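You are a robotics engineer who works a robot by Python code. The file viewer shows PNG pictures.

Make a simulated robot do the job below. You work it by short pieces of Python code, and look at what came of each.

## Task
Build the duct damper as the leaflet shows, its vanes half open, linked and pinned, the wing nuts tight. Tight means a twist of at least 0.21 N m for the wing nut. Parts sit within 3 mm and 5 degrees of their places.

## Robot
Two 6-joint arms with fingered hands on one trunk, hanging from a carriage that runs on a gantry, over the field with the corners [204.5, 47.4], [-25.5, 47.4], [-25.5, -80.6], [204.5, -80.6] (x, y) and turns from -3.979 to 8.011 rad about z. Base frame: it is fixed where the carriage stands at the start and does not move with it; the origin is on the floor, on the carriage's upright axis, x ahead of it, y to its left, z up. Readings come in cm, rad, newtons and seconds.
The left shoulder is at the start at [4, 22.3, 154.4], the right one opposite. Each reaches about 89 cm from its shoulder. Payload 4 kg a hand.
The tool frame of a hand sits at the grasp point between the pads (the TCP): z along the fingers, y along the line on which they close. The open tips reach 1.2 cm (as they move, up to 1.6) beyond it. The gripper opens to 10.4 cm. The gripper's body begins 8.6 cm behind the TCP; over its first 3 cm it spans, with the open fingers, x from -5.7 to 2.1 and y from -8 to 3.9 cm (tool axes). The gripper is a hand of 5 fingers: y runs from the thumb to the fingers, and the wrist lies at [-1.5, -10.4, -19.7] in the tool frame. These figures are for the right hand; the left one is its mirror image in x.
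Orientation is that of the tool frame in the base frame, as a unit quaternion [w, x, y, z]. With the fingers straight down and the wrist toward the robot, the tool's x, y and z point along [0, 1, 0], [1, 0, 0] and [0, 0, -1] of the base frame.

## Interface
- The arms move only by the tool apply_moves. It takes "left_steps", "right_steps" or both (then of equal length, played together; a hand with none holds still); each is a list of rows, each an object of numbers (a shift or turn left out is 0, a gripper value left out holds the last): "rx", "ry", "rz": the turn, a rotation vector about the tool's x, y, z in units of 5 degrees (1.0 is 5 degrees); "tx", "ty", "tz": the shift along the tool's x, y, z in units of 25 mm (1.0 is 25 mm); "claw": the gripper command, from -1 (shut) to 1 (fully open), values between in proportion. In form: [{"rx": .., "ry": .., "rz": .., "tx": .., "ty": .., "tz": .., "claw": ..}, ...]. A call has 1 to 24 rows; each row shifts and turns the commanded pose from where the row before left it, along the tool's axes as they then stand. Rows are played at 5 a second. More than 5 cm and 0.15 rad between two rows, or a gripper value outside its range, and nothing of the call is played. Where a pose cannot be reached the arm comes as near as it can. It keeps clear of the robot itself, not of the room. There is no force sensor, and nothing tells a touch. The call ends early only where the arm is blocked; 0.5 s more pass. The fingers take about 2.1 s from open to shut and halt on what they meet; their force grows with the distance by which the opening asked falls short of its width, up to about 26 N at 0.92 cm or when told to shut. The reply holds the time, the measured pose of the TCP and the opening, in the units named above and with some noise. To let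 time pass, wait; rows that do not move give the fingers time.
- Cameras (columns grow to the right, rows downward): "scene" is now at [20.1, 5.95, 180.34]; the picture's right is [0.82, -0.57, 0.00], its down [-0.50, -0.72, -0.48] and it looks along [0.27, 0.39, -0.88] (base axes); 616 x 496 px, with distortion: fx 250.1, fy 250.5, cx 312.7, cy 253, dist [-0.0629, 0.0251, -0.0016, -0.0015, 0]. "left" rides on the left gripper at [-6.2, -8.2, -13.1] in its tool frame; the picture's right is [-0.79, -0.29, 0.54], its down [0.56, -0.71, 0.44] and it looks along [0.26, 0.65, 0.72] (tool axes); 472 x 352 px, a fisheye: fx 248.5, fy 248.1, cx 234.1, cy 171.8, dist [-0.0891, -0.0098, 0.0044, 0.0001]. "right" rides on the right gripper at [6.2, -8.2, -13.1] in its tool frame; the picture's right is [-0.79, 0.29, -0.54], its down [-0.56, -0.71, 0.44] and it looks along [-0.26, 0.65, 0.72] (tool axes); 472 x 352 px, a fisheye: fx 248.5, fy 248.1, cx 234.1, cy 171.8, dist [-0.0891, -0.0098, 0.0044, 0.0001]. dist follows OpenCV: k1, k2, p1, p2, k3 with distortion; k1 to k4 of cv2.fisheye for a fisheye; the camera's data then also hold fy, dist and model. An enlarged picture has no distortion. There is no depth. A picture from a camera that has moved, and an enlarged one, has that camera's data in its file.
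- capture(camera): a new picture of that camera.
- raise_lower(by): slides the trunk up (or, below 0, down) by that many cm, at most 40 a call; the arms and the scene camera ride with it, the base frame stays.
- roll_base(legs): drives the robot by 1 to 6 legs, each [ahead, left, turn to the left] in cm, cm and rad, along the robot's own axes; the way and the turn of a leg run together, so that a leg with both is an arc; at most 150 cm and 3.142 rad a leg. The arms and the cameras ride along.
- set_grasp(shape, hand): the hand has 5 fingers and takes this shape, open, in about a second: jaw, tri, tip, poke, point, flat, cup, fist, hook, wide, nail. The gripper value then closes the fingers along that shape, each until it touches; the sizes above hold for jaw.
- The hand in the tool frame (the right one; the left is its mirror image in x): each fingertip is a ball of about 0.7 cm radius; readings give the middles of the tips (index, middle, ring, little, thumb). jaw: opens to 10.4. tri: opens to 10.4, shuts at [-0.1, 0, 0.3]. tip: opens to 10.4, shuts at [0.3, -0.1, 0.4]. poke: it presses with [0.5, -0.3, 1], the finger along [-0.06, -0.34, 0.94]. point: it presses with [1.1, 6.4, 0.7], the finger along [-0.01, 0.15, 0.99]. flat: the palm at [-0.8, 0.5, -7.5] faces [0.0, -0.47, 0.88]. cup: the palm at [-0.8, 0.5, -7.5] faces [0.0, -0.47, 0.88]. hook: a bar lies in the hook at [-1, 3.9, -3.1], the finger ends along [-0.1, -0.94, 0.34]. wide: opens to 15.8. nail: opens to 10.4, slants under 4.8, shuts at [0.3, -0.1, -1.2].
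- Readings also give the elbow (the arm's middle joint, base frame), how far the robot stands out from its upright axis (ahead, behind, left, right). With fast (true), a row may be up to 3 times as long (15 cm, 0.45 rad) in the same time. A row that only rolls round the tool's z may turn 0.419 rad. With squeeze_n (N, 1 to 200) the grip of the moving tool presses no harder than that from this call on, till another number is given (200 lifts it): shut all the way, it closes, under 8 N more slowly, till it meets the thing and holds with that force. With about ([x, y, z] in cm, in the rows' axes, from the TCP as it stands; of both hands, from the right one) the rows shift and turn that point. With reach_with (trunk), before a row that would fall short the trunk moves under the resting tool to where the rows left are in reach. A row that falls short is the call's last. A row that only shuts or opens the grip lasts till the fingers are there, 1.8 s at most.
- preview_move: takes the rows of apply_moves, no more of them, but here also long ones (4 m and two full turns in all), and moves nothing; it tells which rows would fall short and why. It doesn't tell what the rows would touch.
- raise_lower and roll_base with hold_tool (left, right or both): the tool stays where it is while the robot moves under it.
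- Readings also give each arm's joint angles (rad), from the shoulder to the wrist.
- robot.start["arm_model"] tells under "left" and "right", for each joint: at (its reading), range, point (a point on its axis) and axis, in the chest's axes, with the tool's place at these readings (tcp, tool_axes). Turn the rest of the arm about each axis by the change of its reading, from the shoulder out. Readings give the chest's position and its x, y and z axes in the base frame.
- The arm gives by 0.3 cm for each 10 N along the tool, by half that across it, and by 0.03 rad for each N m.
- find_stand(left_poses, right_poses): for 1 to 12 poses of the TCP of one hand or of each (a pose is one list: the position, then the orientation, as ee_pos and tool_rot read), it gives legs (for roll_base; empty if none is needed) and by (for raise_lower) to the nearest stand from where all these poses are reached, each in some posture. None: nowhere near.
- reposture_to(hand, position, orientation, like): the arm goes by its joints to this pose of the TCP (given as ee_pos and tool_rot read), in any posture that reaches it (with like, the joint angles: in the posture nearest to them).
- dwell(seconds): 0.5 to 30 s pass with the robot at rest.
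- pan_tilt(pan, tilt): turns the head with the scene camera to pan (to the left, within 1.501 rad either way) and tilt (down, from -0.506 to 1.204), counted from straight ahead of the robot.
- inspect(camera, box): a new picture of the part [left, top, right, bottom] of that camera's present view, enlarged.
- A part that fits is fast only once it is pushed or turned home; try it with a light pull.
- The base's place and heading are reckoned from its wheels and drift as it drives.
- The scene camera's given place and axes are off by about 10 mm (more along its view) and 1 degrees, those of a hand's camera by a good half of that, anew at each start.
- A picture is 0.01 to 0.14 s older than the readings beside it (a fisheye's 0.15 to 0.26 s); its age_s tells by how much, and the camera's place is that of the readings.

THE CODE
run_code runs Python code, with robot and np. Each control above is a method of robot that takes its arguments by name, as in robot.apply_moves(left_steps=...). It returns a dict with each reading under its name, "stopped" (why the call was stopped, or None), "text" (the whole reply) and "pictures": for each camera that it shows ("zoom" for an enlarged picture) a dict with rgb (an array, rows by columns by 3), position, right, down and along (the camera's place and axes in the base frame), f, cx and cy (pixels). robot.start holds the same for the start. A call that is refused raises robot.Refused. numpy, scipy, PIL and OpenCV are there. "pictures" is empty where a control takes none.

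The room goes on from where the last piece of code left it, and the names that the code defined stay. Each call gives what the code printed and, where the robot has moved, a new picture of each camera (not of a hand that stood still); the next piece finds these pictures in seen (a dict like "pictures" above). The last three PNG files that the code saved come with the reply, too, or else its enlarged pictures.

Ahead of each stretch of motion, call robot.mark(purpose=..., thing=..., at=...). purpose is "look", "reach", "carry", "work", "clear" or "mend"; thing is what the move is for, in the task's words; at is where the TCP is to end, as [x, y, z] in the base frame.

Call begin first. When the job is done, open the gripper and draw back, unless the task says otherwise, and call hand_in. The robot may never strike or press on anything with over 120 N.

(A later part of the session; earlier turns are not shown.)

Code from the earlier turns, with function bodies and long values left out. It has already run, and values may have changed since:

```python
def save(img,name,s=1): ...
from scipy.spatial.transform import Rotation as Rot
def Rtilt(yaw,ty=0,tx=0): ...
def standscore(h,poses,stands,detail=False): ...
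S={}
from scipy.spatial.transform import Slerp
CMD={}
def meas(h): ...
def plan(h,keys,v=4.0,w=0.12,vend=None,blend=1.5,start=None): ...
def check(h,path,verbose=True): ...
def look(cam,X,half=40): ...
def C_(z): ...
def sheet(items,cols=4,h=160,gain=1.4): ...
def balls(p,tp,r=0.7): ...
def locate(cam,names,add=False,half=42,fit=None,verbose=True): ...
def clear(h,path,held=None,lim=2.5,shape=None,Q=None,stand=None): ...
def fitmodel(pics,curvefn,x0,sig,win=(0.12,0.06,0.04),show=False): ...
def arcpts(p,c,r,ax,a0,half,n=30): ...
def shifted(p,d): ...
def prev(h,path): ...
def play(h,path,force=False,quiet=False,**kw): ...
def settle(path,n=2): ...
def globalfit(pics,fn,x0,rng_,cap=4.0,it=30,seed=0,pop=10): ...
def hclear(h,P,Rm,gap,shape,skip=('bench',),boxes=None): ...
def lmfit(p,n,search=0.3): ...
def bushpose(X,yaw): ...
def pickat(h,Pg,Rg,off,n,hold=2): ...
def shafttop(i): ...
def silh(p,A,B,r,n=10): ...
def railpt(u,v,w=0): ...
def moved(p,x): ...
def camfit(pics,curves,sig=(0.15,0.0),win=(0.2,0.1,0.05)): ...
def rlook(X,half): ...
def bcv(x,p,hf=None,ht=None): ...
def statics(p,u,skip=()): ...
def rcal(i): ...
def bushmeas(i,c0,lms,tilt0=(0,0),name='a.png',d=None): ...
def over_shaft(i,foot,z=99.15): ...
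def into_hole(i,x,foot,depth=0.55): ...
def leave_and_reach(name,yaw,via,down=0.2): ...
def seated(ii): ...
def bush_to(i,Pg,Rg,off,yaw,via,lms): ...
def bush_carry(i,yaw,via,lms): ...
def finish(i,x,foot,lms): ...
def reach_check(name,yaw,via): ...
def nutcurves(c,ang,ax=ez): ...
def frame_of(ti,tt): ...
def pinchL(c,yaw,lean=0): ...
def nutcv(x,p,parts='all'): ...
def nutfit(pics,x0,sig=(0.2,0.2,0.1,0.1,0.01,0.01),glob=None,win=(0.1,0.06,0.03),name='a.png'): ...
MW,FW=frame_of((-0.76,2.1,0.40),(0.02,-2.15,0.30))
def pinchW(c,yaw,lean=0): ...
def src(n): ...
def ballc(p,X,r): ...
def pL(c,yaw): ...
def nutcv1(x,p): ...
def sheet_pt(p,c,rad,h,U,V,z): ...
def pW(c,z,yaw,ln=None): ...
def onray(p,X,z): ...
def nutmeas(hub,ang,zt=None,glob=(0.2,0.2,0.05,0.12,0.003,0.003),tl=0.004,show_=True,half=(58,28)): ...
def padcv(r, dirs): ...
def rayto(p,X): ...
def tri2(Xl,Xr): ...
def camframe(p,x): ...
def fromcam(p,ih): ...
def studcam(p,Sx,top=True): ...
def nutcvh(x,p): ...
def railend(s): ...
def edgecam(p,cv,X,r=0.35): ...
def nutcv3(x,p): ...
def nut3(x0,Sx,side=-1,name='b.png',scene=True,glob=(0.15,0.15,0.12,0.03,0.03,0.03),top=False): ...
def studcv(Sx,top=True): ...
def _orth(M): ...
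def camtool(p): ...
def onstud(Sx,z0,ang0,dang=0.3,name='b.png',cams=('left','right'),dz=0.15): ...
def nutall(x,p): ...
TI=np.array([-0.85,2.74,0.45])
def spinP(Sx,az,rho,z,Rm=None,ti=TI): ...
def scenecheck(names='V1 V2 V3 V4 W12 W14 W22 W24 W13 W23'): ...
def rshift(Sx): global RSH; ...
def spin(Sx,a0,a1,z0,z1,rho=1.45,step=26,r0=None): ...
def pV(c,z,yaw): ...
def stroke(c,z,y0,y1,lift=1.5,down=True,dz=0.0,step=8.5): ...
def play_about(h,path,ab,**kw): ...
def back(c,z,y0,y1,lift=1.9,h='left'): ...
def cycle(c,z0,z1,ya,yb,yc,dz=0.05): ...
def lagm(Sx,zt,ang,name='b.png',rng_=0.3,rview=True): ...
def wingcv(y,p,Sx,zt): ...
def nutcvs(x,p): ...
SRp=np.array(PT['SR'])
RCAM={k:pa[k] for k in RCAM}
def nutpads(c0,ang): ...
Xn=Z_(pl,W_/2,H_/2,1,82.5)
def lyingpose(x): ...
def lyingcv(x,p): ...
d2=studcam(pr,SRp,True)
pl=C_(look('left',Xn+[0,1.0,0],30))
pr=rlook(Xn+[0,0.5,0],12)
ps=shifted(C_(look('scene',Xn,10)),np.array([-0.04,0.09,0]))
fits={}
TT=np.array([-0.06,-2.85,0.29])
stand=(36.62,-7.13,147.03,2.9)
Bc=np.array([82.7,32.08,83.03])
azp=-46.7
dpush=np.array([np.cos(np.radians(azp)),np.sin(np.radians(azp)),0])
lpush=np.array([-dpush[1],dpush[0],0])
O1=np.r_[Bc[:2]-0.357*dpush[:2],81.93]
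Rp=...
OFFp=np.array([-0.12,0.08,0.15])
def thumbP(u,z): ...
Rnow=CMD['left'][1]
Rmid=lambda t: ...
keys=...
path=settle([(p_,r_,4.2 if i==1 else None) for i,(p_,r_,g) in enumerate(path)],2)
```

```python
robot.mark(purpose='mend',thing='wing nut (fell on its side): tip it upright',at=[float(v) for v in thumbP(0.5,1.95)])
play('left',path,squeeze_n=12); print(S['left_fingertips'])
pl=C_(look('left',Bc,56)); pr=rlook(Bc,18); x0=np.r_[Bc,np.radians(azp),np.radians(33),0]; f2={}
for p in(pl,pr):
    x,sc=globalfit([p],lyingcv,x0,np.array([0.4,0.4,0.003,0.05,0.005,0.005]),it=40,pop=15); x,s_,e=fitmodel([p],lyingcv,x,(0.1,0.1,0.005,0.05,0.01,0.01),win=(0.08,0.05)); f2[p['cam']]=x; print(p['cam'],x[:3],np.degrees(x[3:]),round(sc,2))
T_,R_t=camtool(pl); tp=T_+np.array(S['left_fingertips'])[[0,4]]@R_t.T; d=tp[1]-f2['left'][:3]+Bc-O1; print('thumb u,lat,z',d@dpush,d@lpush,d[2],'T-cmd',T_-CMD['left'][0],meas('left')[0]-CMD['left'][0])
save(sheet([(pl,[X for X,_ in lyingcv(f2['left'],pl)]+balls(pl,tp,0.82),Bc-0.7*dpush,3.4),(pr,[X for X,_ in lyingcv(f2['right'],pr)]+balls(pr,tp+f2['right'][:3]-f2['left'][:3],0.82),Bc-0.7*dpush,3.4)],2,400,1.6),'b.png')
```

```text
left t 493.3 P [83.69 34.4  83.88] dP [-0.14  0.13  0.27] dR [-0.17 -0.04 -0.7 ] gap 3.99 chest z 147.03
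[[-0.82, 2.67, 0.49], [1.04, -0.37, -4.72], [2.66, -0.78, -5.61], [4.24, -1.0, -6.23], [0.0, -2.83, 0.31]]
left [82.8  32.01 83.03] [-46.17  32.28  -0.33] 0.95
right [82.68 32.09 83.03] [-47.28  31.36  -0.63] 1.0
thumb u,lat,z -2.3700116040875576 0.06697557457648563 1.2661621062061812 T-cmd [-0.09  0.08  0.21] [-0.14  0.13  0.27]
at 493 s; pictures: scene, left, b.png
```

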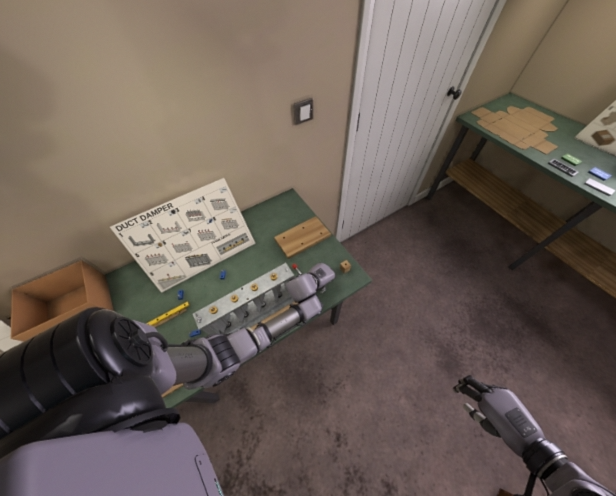

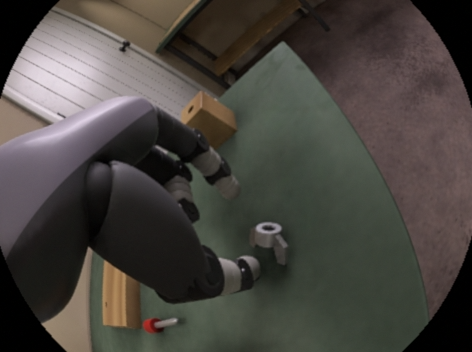

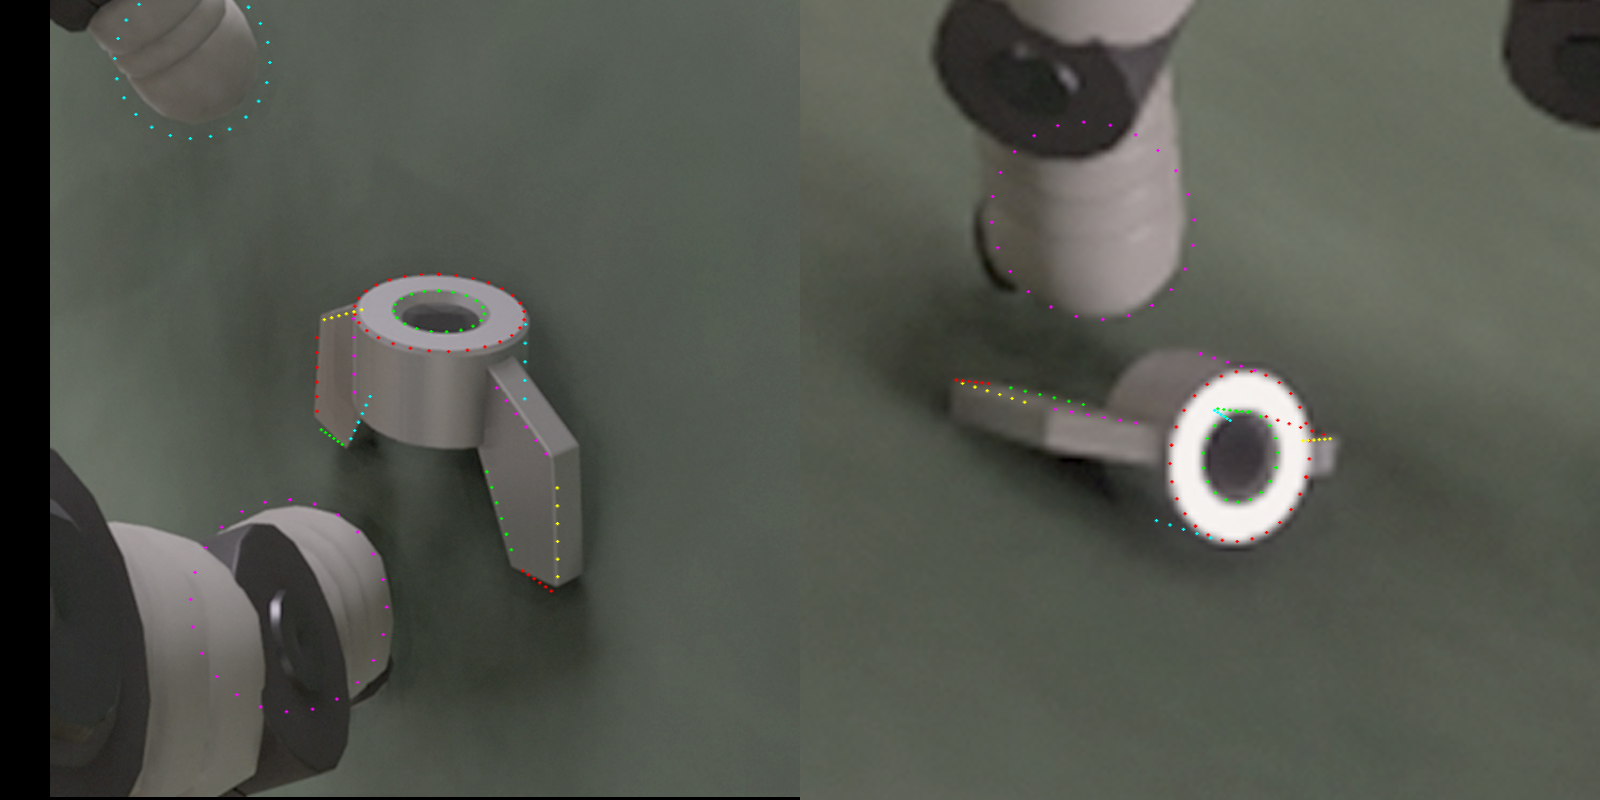

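```python
pts=[(-2.0,1.08),(-1.62,1.0),(-1.25,1.12),(-0.88,1.29),(-0.52,1.48),(-0.16,1.65),(0.2,1.8),(0.5,1.92),(0.62,1.97)]
path=[(thumbP(u+0.17,z-0.07)-0.03*lpush,Rp,None) for u,z in pts]
play('left',settle(path,2))
c_=O1+1.2*dpush+[0,0,0.9]
pl=C_(look('left',c_,56)); pr=rlook(c_,18); ps=C_(look('scene',c_,10))
save(sheet([(p,[],c_,3.4) for p in(pl,pr,ps)],3,290,1.6),'b.png')
```

```text
left t 495.6 P [85.63 32.   84.73] dP [-0.23 -0.08  0.42] dR [-0.18  0.12 -0.69] gap 4.01 chest z 147.03
at 496 s; pictures: scene, left, b.png
```

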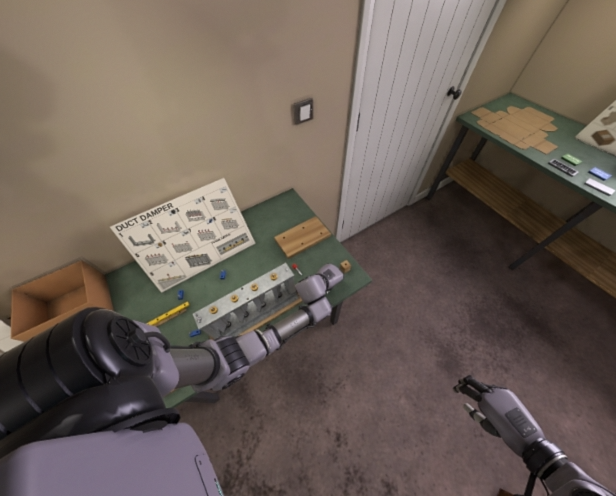

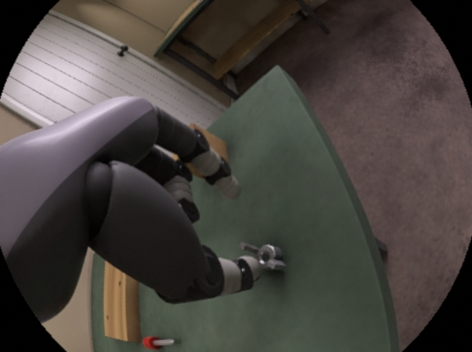

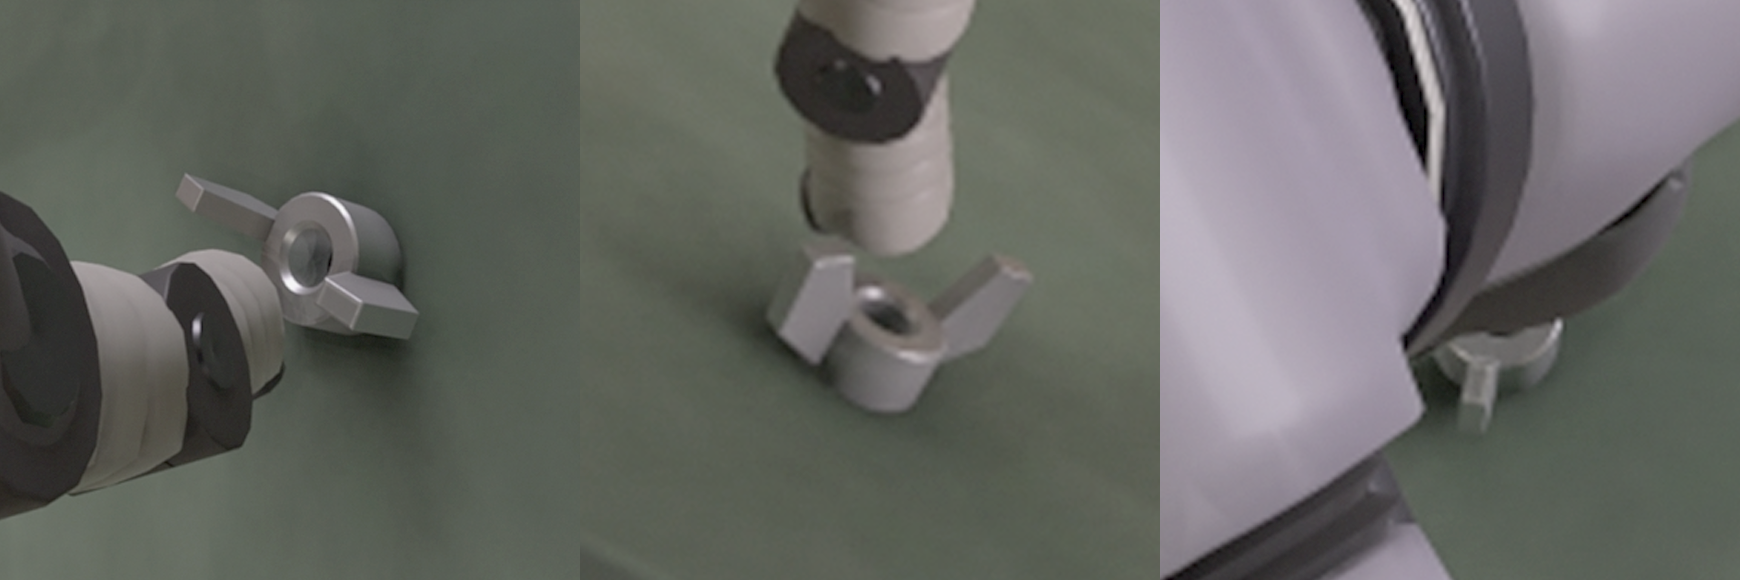

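```python
c_=O1+1.6*dpush+[0,0,0.9]; f2={}
for p in(pl,pr):
    x,sc=max([globalfit([p],nutcv,np.r_[c_,np.radians(45),0,0],np.array([0.5,0.5,0.003,0.25,0.002,0.002]),it=40,pop=15,seed=s) for s in(0,1)],key=lambda t:t[1]); x,s_,e=fitmodel([p],nutcv,x,(0.1,0.1,0.005,0.1,0.002,0.002),win=(0.08,0.05)); f2[p['cam']]=x; print(p['cam'],x[:3],np.degrees(x[3]).round(1),round(sc,2))
save(sheet([(p,[X for X,_ in nutcv(f2[p['cam']],p)],c_,2.8) for p in(pl,pr)],2,290,1.6),'b.png')
NRp=(f2['left'][:3]+f2['right'][:3])/2; NRw=np.degrees((f2['left'][3]+f2['right'][3])/2); LN=-18
cf=NRp-np.array([-0.12,0.05,0])
P0_,R0_=CMD['left']
keys=[(P0_+[-0.2,0.3,1.3],R0_,None,1.0),(*pW(cf,85.4,NRw-8,-13),None),(*pW(cf,84.8,NRw),None),(*pW(cf,83.2,NRw),None,0.6)]
path=settle([(p_,r_,None) for p_,r_,g in plan('left',keys,v=2,w=0.135,blend=1.0)],2)
print(check('left',path)); clear('left',path,lim=2.5); print(prev('left',path))
for p_,r_,g in path: t=p_+r_@TT-NRp; i_=p_+r_@TI-NRp; print(t.round(1),i_.round(1))
```

```text
left [83.59 31.11 82.83] 43.4 0.87
right [83.54 31.17 82.83] 44.8 0.89
rows 15 err 0.01 margins [1.16 0.27 1.13 2.51 1.27 1.73] min|q6| 0.52 max dq [0.01 0.01 0.04 0.03 0.03 0.14] end q [ 0.02  0.11  1.19 -0.36 -0.65  1.27]
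True
clear {'fingers-bench': (0.5, 12), 'thumb-bench': (0.5, 12)}
['every row is in reach']
[-0.5  0.6  1.3] [5.1 0.7 1.6]
[-0.7  0.7  2.1] [4.9 0.9 2.4]
[-1.   0.3  2.2] [4.6 1.  2.6]
[-1.2 -0.1  2.2] [4.2 1.2 2.6]
[-1.5 -0.6  2.3] [3.9 1.3 2.6]
[-1.7 -1.   2.3] [3.4 1.4 2.6]
[-1.9 -1.4  2.5] [3.  1.5 2.6]
[-2.  -1.8  2.6] [2.5 1.6 2.5]
[-1.9 -2.   2.3] [2.2 1.8 2.2]
[-1.8 -2.2  1.8] [2.1 1.9 1.7]
[-1.8 -2.2  1.3] [2.1 1.9 1.2]
[-1.8 -2.2  0.7] [2.1 1.9 0.6]
[-1.8 -2.2  0.4] [2.1 1.9 0.3]
[-1.8 -2.2  0.4] [2.1 1.9 0.3]
[-1.8 -2.2  0.4] [2.1 1.9 0.3]
at 496 s; pictures: scene, b.png
```

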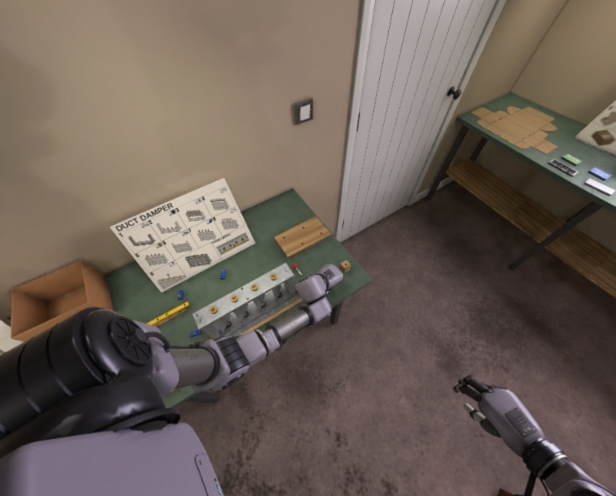

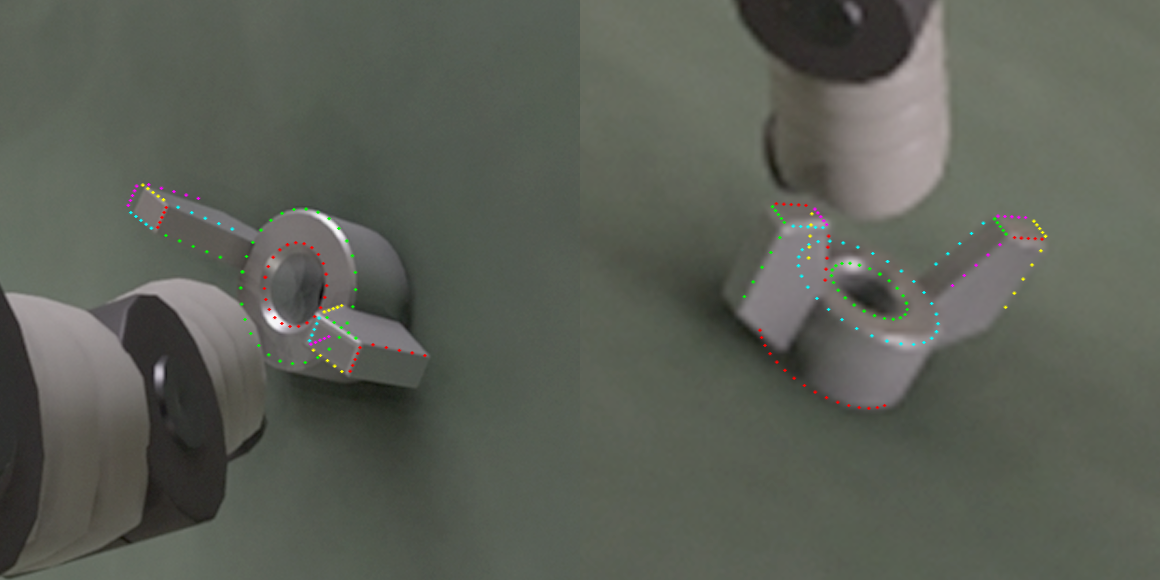

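```python
robot.mark(purpose='reach',thing='wing nut (right), by its wing tips',at=[float(v) for v in path[-1][0]])
play('left',path)
pl,pr,out,tp=nutpads(NRp,NRw); print(S['left_fingertips'])
```

```text
left t 498.7 P [83.17 31.42 83.76] dP [-0.16  0.03  0.34] dR [-0.08 -0.11 -0.69] gap 4.01 chest z 147.03
left [83.68 31.11 82.83] 43.5 0.94
right [83.56 31.21 82.83] 44.5 0.89
pads (camera pose) [[2.6, 0.1, 0.6], [-2.96, 0.02, 0.72]] T-cmd [-0.19  0.02  0.32] reading-cmd [-0.16  0.03  0.34]
[[-0.82, 2.67, 0.49], [1.04, -0.37, -4.72], [2.66, -0.78, -5.61], [4.24, -1.0, -6.23], [0.0, -2.83, 0.31]]
at 499 s; pictures: scene, left, b.png
```

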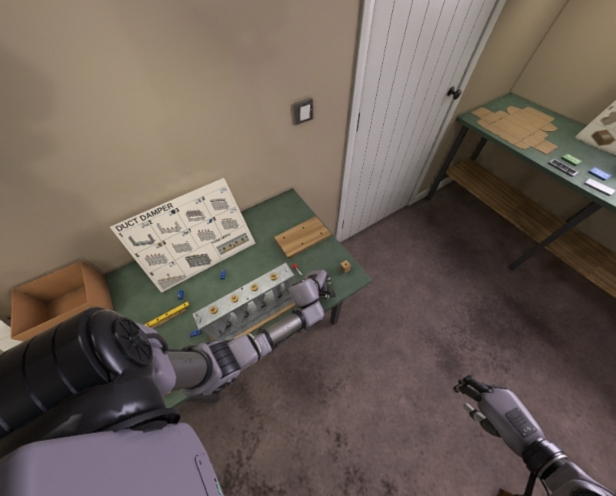

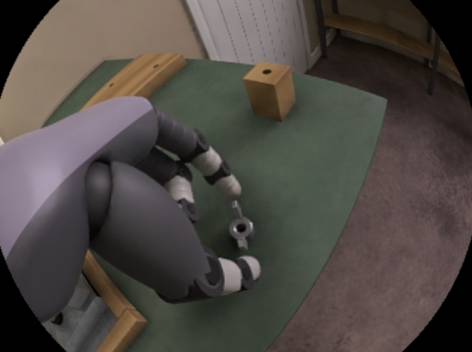

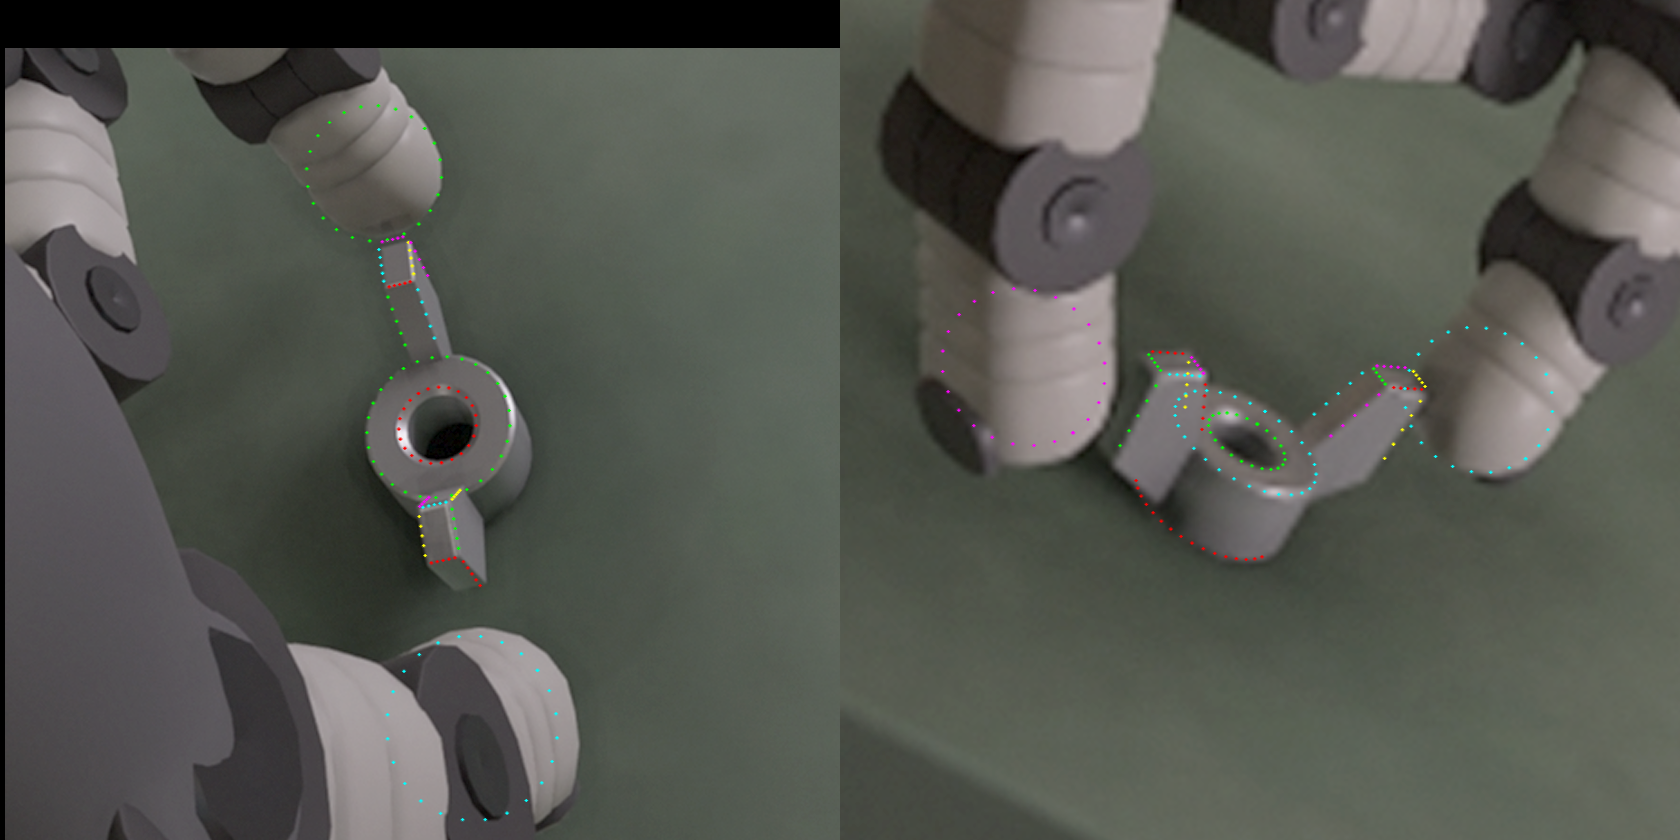

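```python
ew=np.array([np.cos(np.radians(NRw)),np.sin(np.radians(NRw)),0]); nl=np.array([-ew[1],ew[0],0])
cf2=cf-0.13*nl+0.17*ew; wa=NRw; zc2=83.0
P1_,R1_=pW(cf2,zc2,wa); play('left',[(P1_,R1_,None)]*3)
pl,pr,out,tp=nutpads(NRp,NRw)
T_,R_t=camtool(pl); a=out['left'][3]; Rw=np.array([[np.cos(a),np.sin(a),0],[-np.sin(a),np.cos(a),0],[0,0,1]])
print('at the pinch',((T_+np.array([[-0.66,2.06,0.39],[0.0,-2.08,0.3]])@R_t.T-out['left'][:3])@Rw.T).round(2))
```

```text
left t 499.4 P [83.37 31.39 83.42] dP [-0.17 -0.02  0.2 ] dR [-0.03 -0.01 -0.81] gap 4.01 chest z 147.03
left [83.63 31.13 82.83] 42.3 0.95
right [83.54 31.23 82.83] 44.5 0.9
pads (camera pose) [[2.71, 0.0, 0.32], [-2.85, -0.09, 0.42]] T-cmd [-0.29  0.01  0.23] reading-cmd [-0.17 -0.02  0.2 ]
at the pinch [[ 2.08  0.15  0.39]
 [-2.11 -0.03  0.41]]
at 499 s; pictures: scene, left, b.png
```

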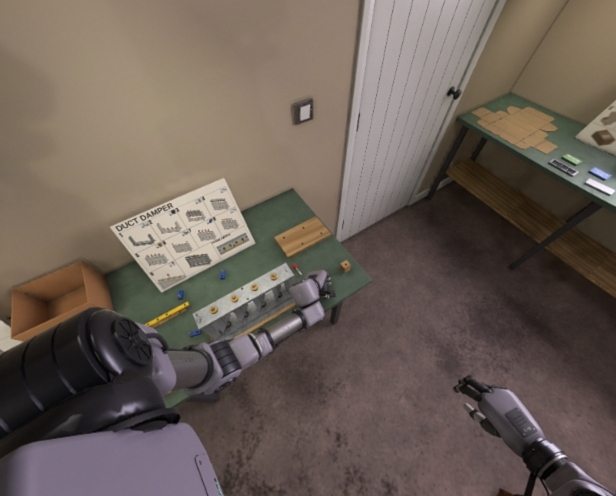

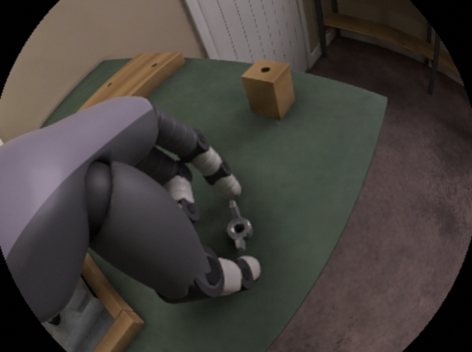

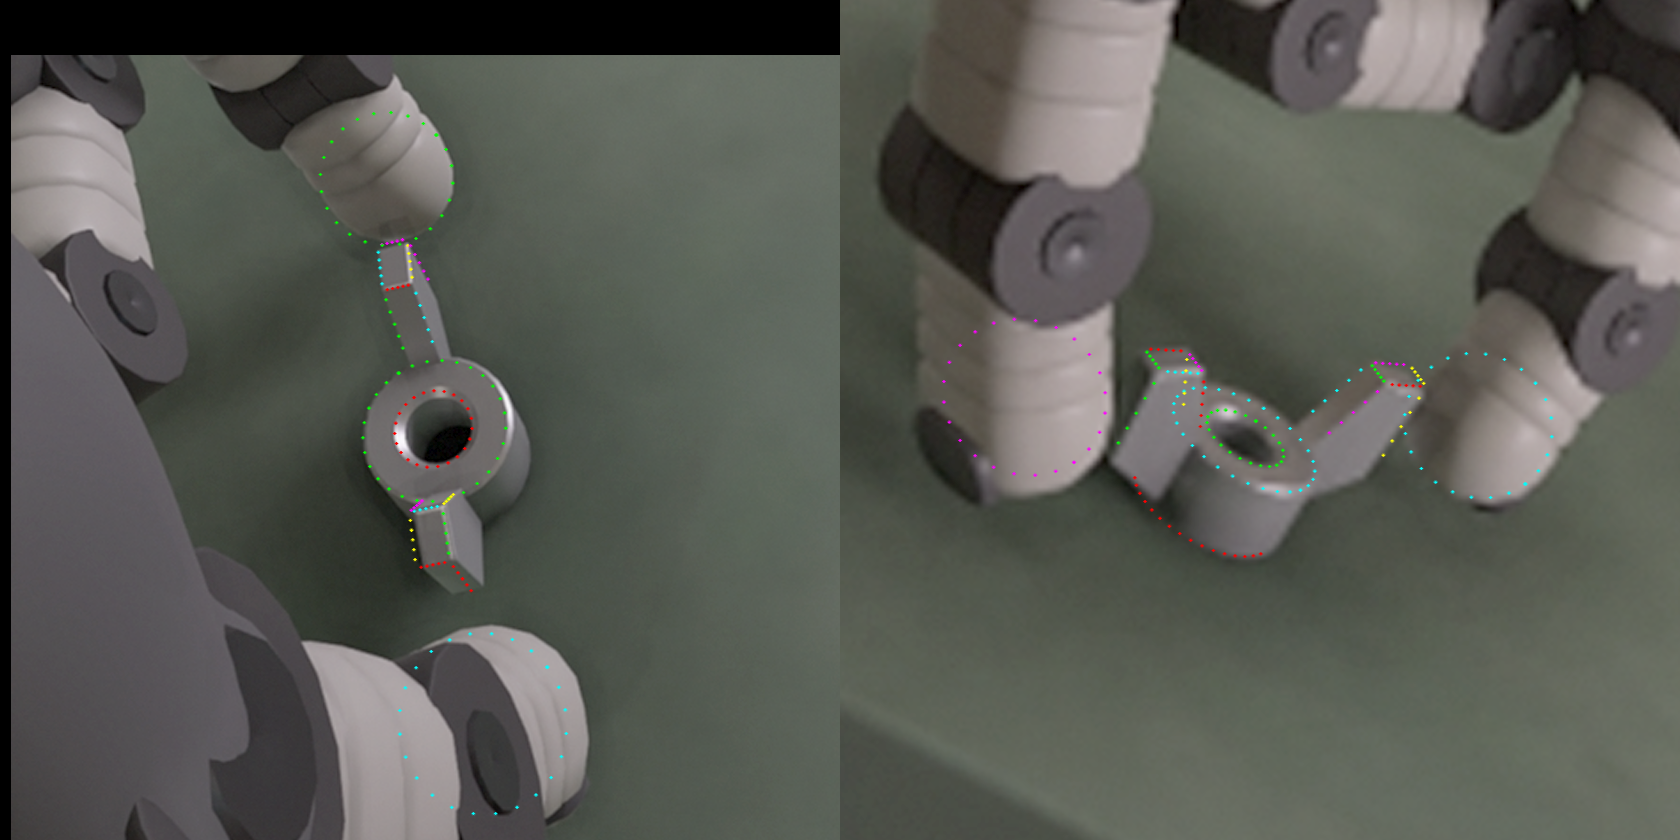

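```python
cf2=cf2-0.06*nl; wa=NRw-0.8; P1_,R1_=pW(cf2,zc2+0.03,wa); zc2+=0.03
play('left',[(P1_,R1_,None),(P1_,R1_,0)]+[(P1_,R1_,None)]*3,squeeze_n=6); print(S['left_fingertips'])
pl,pr,out,tp=nutpads(NRp,NRw)
pz=C_(look('left',NRp+[0,0,0.3],40)); save(sheet([(pz,balls(pz,tp[:1],0.68)+balls(pz,tp[1:],0.82)+[tp],NRp+[0,0,0.3],3.0)],1,450,1.6),'c.png')
```

```text
left t 501.5 P [83.38 31.36 83.41] dP [-0.21 -0.01  0.16] dR [-0.06 -0.05 -0.74] gap 2.51 chest z 147.03
[[-0.67, 1.87, 0.39], [0.99, -0.49, -5.68], [2.67, -0.58, -6.43], [4.22, -0.91, -6.87], [0.08, -2.18, 0.25]]
left [83.66 30.93 82.83] 40.1 0.94
right [83.79 31.38 82.83] 46.0 0.87
pads (camera pose) [[2.04, -0.02, 0.35], [-2.08, 0.11, 0.39]] T-cmd [-0.18 -0.07  0.16] reading-cmd [-0.21 -0.01  0.16]
at 501 s; pictures: scene, left, b.png, c.png
```

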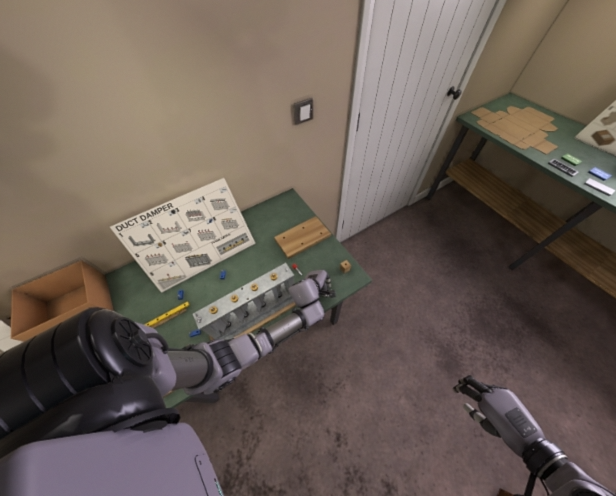

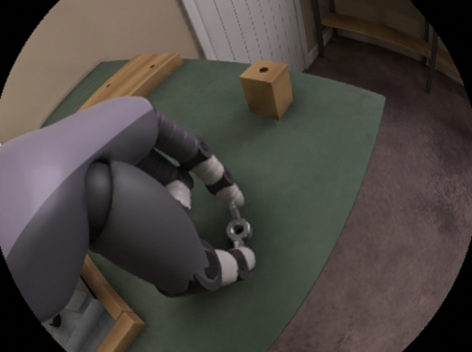

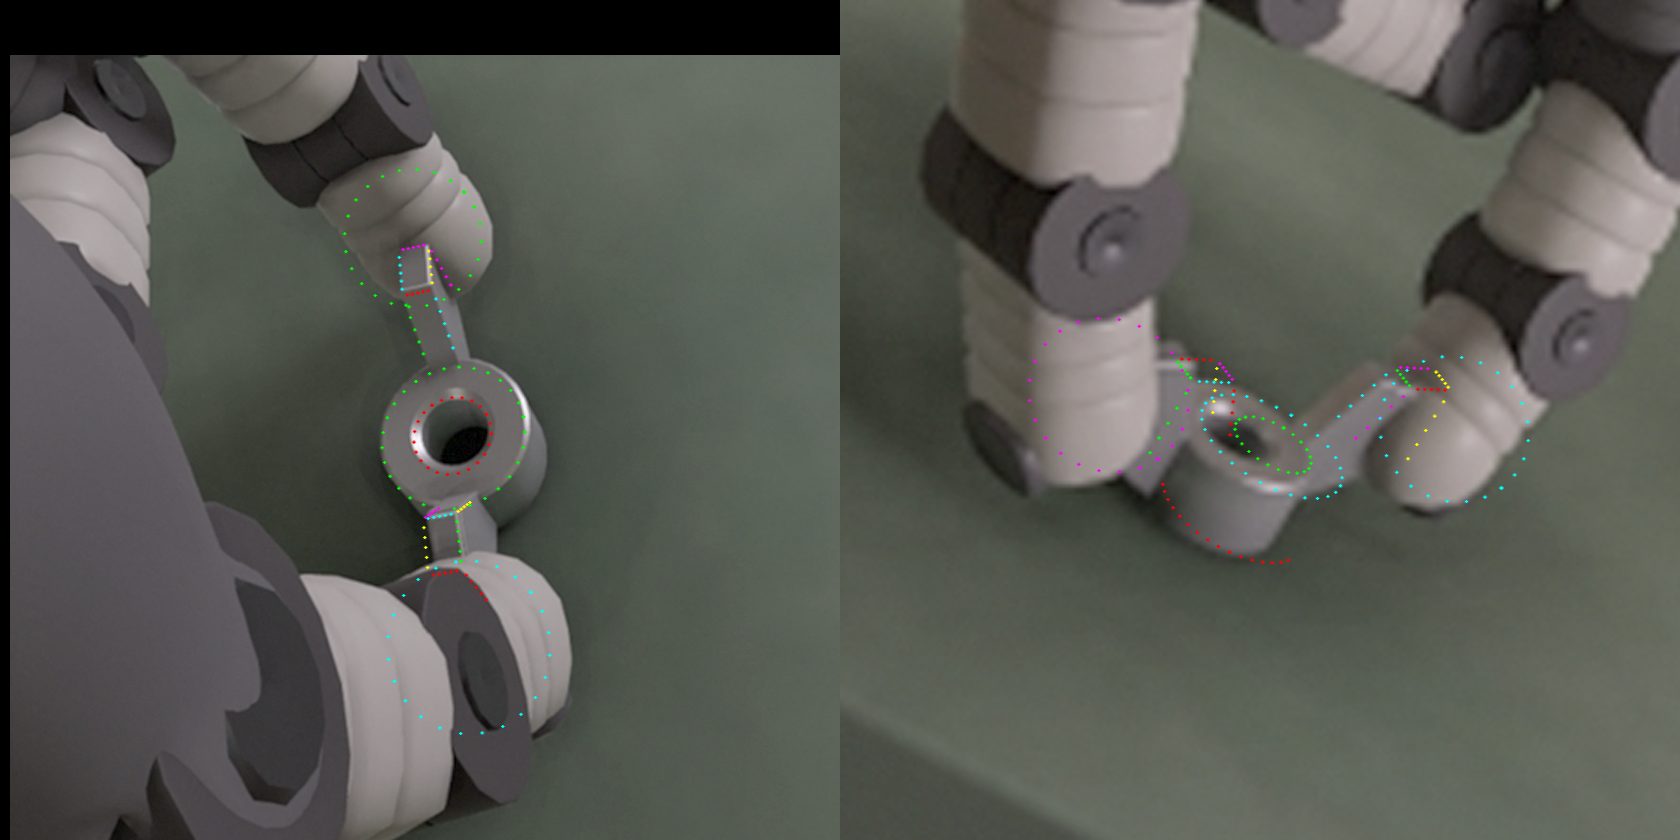

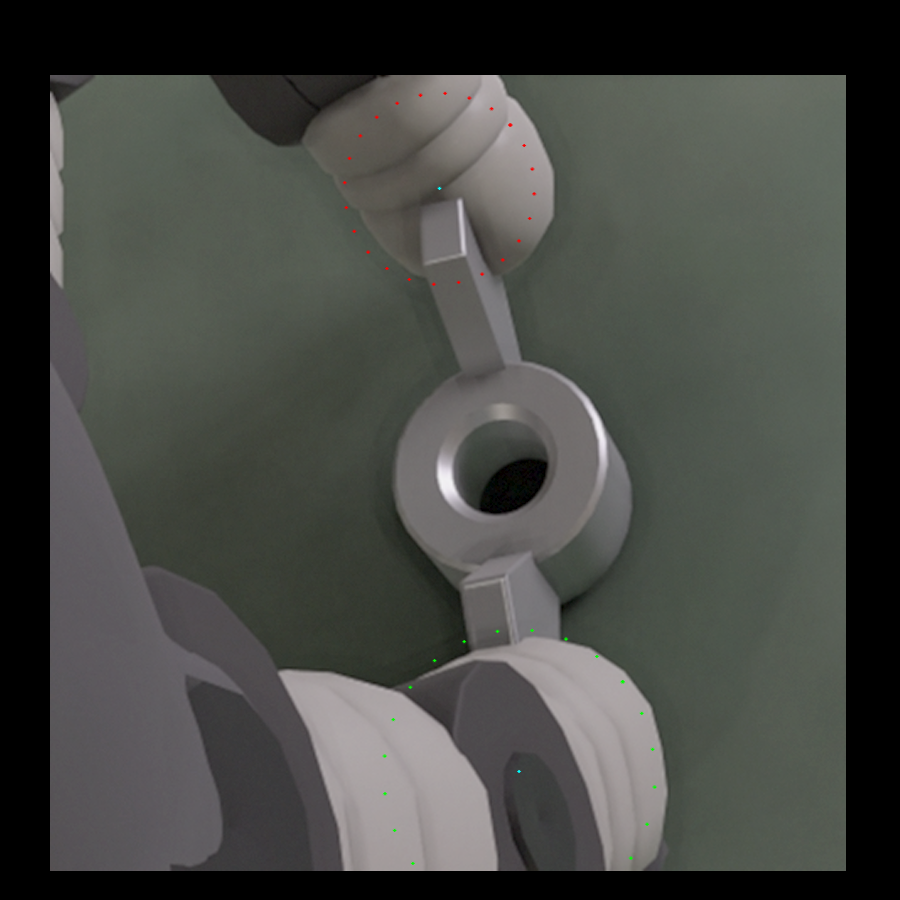

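```python
xl,sc=globalfit([pz],nutcv,np.r_[83.7,31.0,82.83,np.radians(42),0,0],np.array([0.15,0.15,0.003,0.06,0.002,0.002]),it=40,pop=15); xl,s_,e=fitmodel([pz],nutcv,xl,(0.1,0.1,0.005,0.1,0.002,0.002),win=(0.06,0.04)); print(xl[:3],np.degrees(xl[3]),sc); ih1=camframe(pz,xl)
cN=SRp+np.array([-0.0,-0.2,0]); zN=101.65
keys=[(*pW(cf2,84.2,wa),None,0.7),pW([81.5,33.0],92,48),pW([77.5,36.0],101,58),pW([73.2,38.3],103.2,66),(*pW(cN,102.6,68),None,1.5),(*pW(cN,zN,68),None,0.8)]
path=settle([(p_,r_,None) for p_,r_,g in plan('left',keys,v=3.5,w=0.13)],2)
print(check('left',path)); clear('left',path,lim=2.5,held=([MW+[0,0,0.7]],[0.9])); print(prev('left',path))
```

```text
[83.74 30.97 82.83] 42.1173525020983 0.856968973865313
rows 15 err 0.02 margins [0.77 0.28 0.41 2.52 0.6  1.32] min|q6| 0.65 max dq [0.07 0.06 0.14 0.03 0.11 0.11] end q [-0.38  0.45  2.08 -0.2  -1.37  1.68]
True
clear {'fingers-bench': (0.7, 0), 'thumb-bench': (0.6, 0), 'held-bench': (-0.1, 0), 'palm-postR': (1.5, 3), 'palm-toprail': (1.1, 3), 'palm-studR': (2.2, 4), 'fingers-postR': (1.2, 5), 'fingers-toprail': (1.1, 5), 'fingers-studR': (0.7, 12), 'thumb-studR': (0.7, 14), 'held-studR': (-0.1, 14), 'held-postR': (1.3, 14), 'held-toprail': (1.2, 12), 'thumb-postR': (2.0, 12), 'thumb-toprail': (2.0, 14)}
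['every row is in reach']
at 501 s; pictures: scene
```

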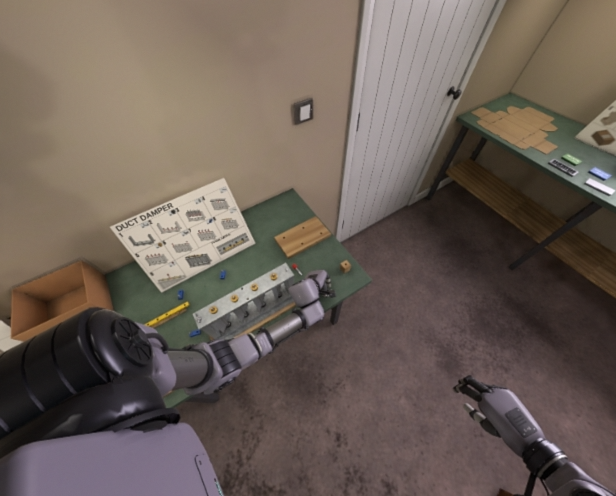

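```python
keys=[(*pW(cf2,84.2,wa),None,0.7),pW([83.0,32.2],92,48),pW([79.8,35.0],101.3,58),pW([73.6,38.2],103.3,66),(*pW(cN,102.6,68),None,1.5),(*pW(cN,zN,68),None,0.8)]
path=settle([(p_,r_,None) for p_,r_,g in plan('left',keys,v=3.5,w=0.13)],2)
print(check('left',path)); clear('left',path,lim=2.2)
robot.mark(purpose='carry',thing='wing nut to the right stud',at=[float(v) for v in pW(cN,100.4,68)[0]])
play('left',path); print(S['left_fingertips'])
g=fromcam(C_(look('left',SRp+[0,0,1.2],50)),ih1); print(g[:3]-SRp-[0,0,0.9],np.degrees(g[3:]))
pl=C_(look('left',SRp+[0,0,0.7],56)); pr=rlook(SRp+[0,0,0.6],11); ps=C_(look('scene',SRp+[0,0,0.5],10))
save(sheet([(p,[X for X,_ in nutcv(g,p)]+[X for X,_ in studcv(SRp)(p)]+[X for X,_ in railend(1)(p)],SRp+[0,0,0.6],r) for p,r in((pl,3.0),(pr,2.2),(ps,3.5))],3,290),'b.png')
```

```text
rows 15 err 0.01 margins [0.77 0.28 0.41 2.52 0.6  1.32] min|q6| 0.65 max dq [0.08 0.08 0.14 0.02 0.12 0.11] end q [-0.38  0.45  2.08 -0.2  -1.37  1.68]
True
clear {'fingers-bench': (0.7, 0), 'thumb-bench': (0.6, 0), 'fingers-studR': (0.7, 12), 'thumb-studR': (0.7, 14), 'fingers-postR': (2.1, 14), 'fingers-toprail': (2.0, 12), 'thumb-postR': (2.0, 12), 'thumb-toprail': (2.0, 14)}
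left t 504.6 P [ 70.82  39.52 102.05] dP [-0.17  0.43  0.18] dR [-0.01  0.02 -0.93] gap 2.5 chest z 147.03
[[-0.67, 1.87, 0.39], [1.03, -0.27, -5.85], [2.75, -0.4, -6.55], [4.32, -0.73, -7.06], [0.04, -2.28, 0.24]]
[-0.26  0.21  0.56] [66.67 -0.11  0.69]
at 505 s; pictures: scene, left, b.png
```

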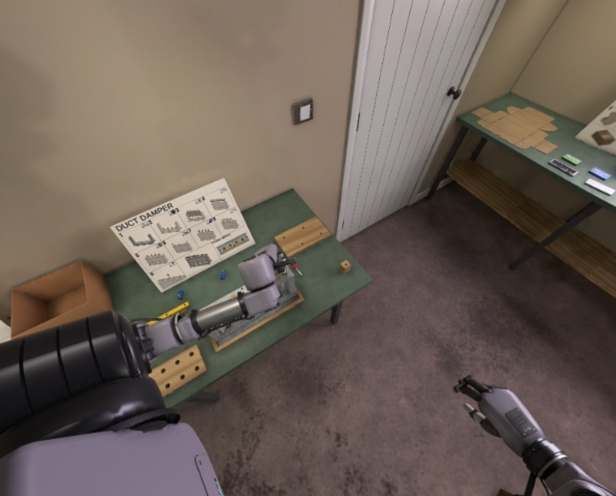

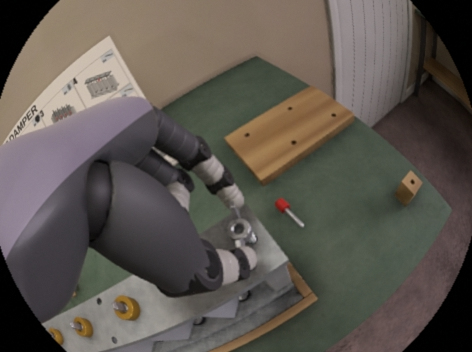

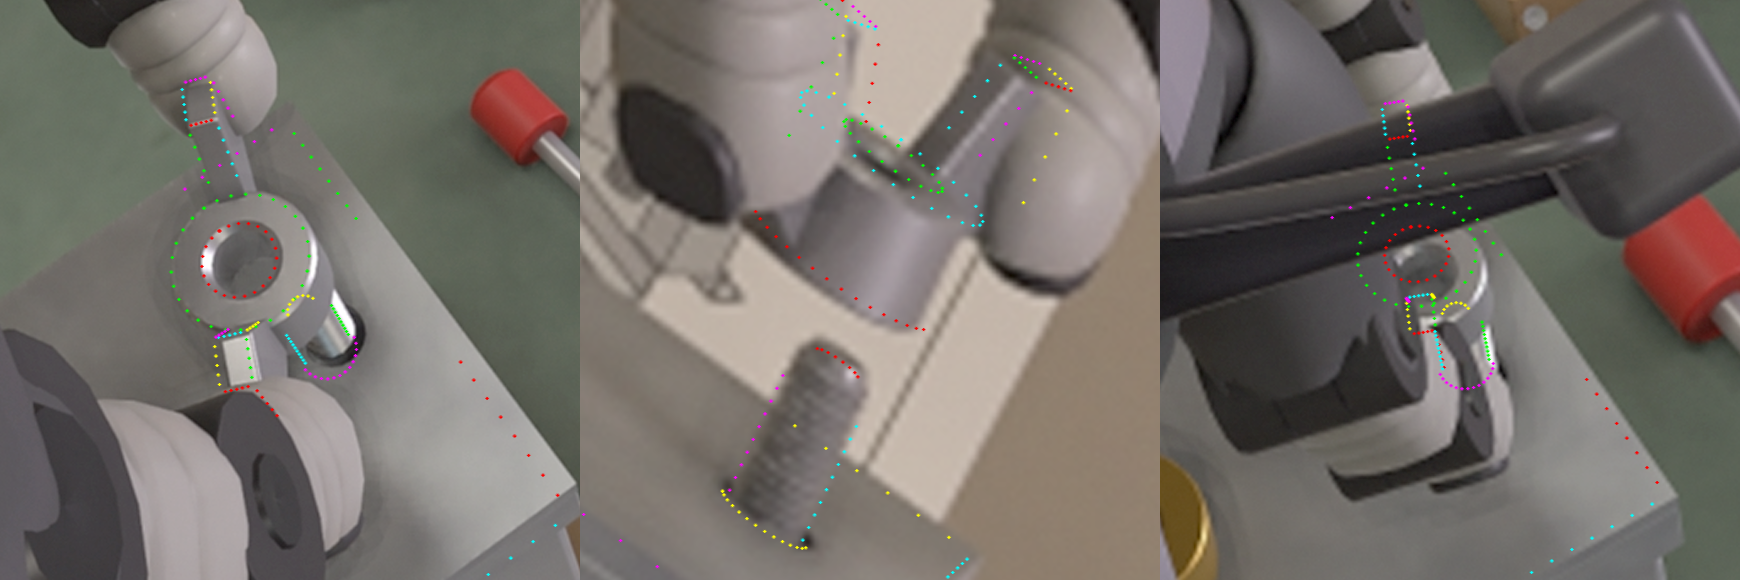

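```python
d3,it=locate('left','V4 V3 UMF UMB V2')
def nut2(g,Sx,dl,name='b.png',glob=(0.15,0.15,0.15,0.03,0.03,0.03),top=True):
    pl=C_(look('left',g[:3]-[0,0,0.5],46)); pr=rlook(Sx+[0,0,0.4],10); pics=[shifted(pl,dl),shifted(pr,studcam(pr,Sx,top))]
    x0=g+np.r_[dl,0,0,0]
    def cv(x,p):
        if p['cam']=='right': return nutcv3(x,p)
        c=x[:3]; ax=np.array([x[4],x[5],1.]); ax/=np.linalg.norm(ax); return nutcv(x,p)+[(arcpts(p,c-0.88*ax,0.73,ax,30,45,14),0)]
    x,sc=globalfit(pics,cv,x0,np.array(glob),it=40,pop=15); x,s_,e=fitmodel(pics,cv,x,(0.1,0.1,0.1,0.05,0.05,0.05),win=(0.06,0.04)); print('nut-stud',x[:3]-Sx-[0,0,0.9],np.degrees(x[3:]),round(sc,2),round(e,2))
    save(sheet([(p,[X for X,_ in cv(x,p)+studcv(Sx,True)(p)[:3]],Sx+[0,0,0.4],r) for p,r in zip(pics,(2.3,1.8))],2,400),name); return x
x=nut2(g,SRp,d3)
```

```text
poor V4 0.033 0.8
locate left [-0.09 -0.14 -0.07] sd [0.05 0.02 0.05] res {'V3': 0.042, 'UMF': 0.027, 'UMB': 0.03, 'V2': 0.007}
stud right [-0.01 -0.   -0.01] 0.97 0.62
nut-stud [-0.32  0.03  0.5 ] [68.14 -0.68 -0.32] 0.91 1.44
at 505 s; pictures: b.png
```

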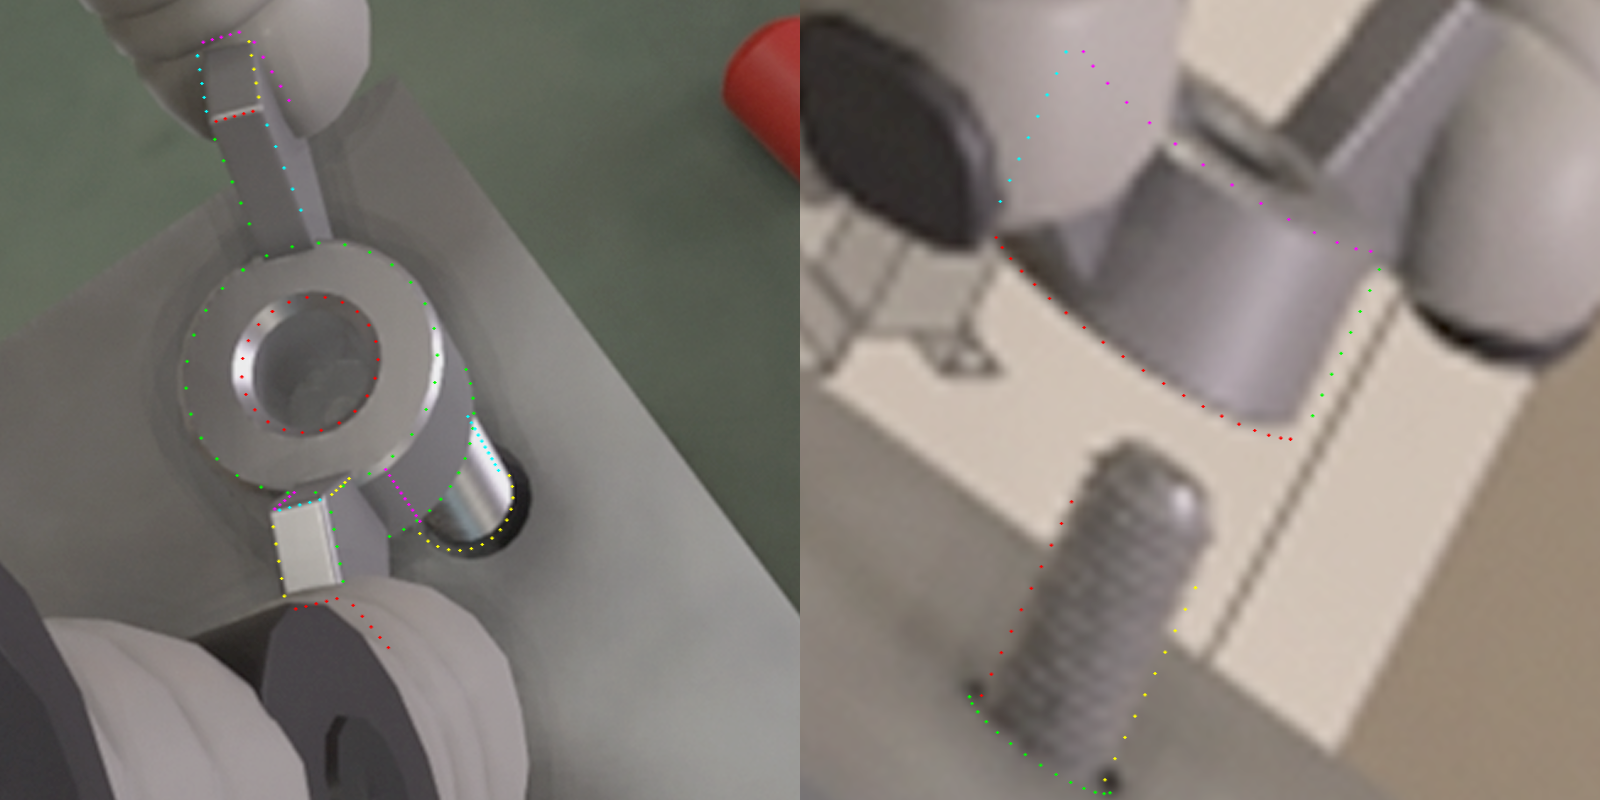

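```python
c0_=cN.copy(); cN=cN+np.array([0.33,-0.03,0])
path=[(*pW(c0_+(cN-c0_)*min(1,1.4*t),zN-0.3*t,68),None) for t in(0.5,1)]; zN-=0.3
play('left',settle(path,2))
g=fromcam(C_(look('left',SRp+[0,0,1.0],50)),ih1); d3,it=locate('left','V3 UMF UMB V2')
x=nut2(g,SRp,d3,top=False)
```

```text
left t 505.5 P [ 71.21  39.46 101.91] dP [-0.11  0.4   0.34] dR [-0.01  0.02 -0.93] gap 2.5 chest z 147.03
locate left [-0.1   0.01  0.01] sd [0.05 0.02 0.05] res {'V3': 0.037, 'UMF': 0.025, 'UMB': 0.027, 'V2': 0.003}
stud right [-0.06 -0.01 -0.01] 0.91 0.77
nut-stud [0.09 0.03 0.28] [68.62  0.12  2.31] 0.9 1.11
at 506 s; pictures: scene, left, b.png
```

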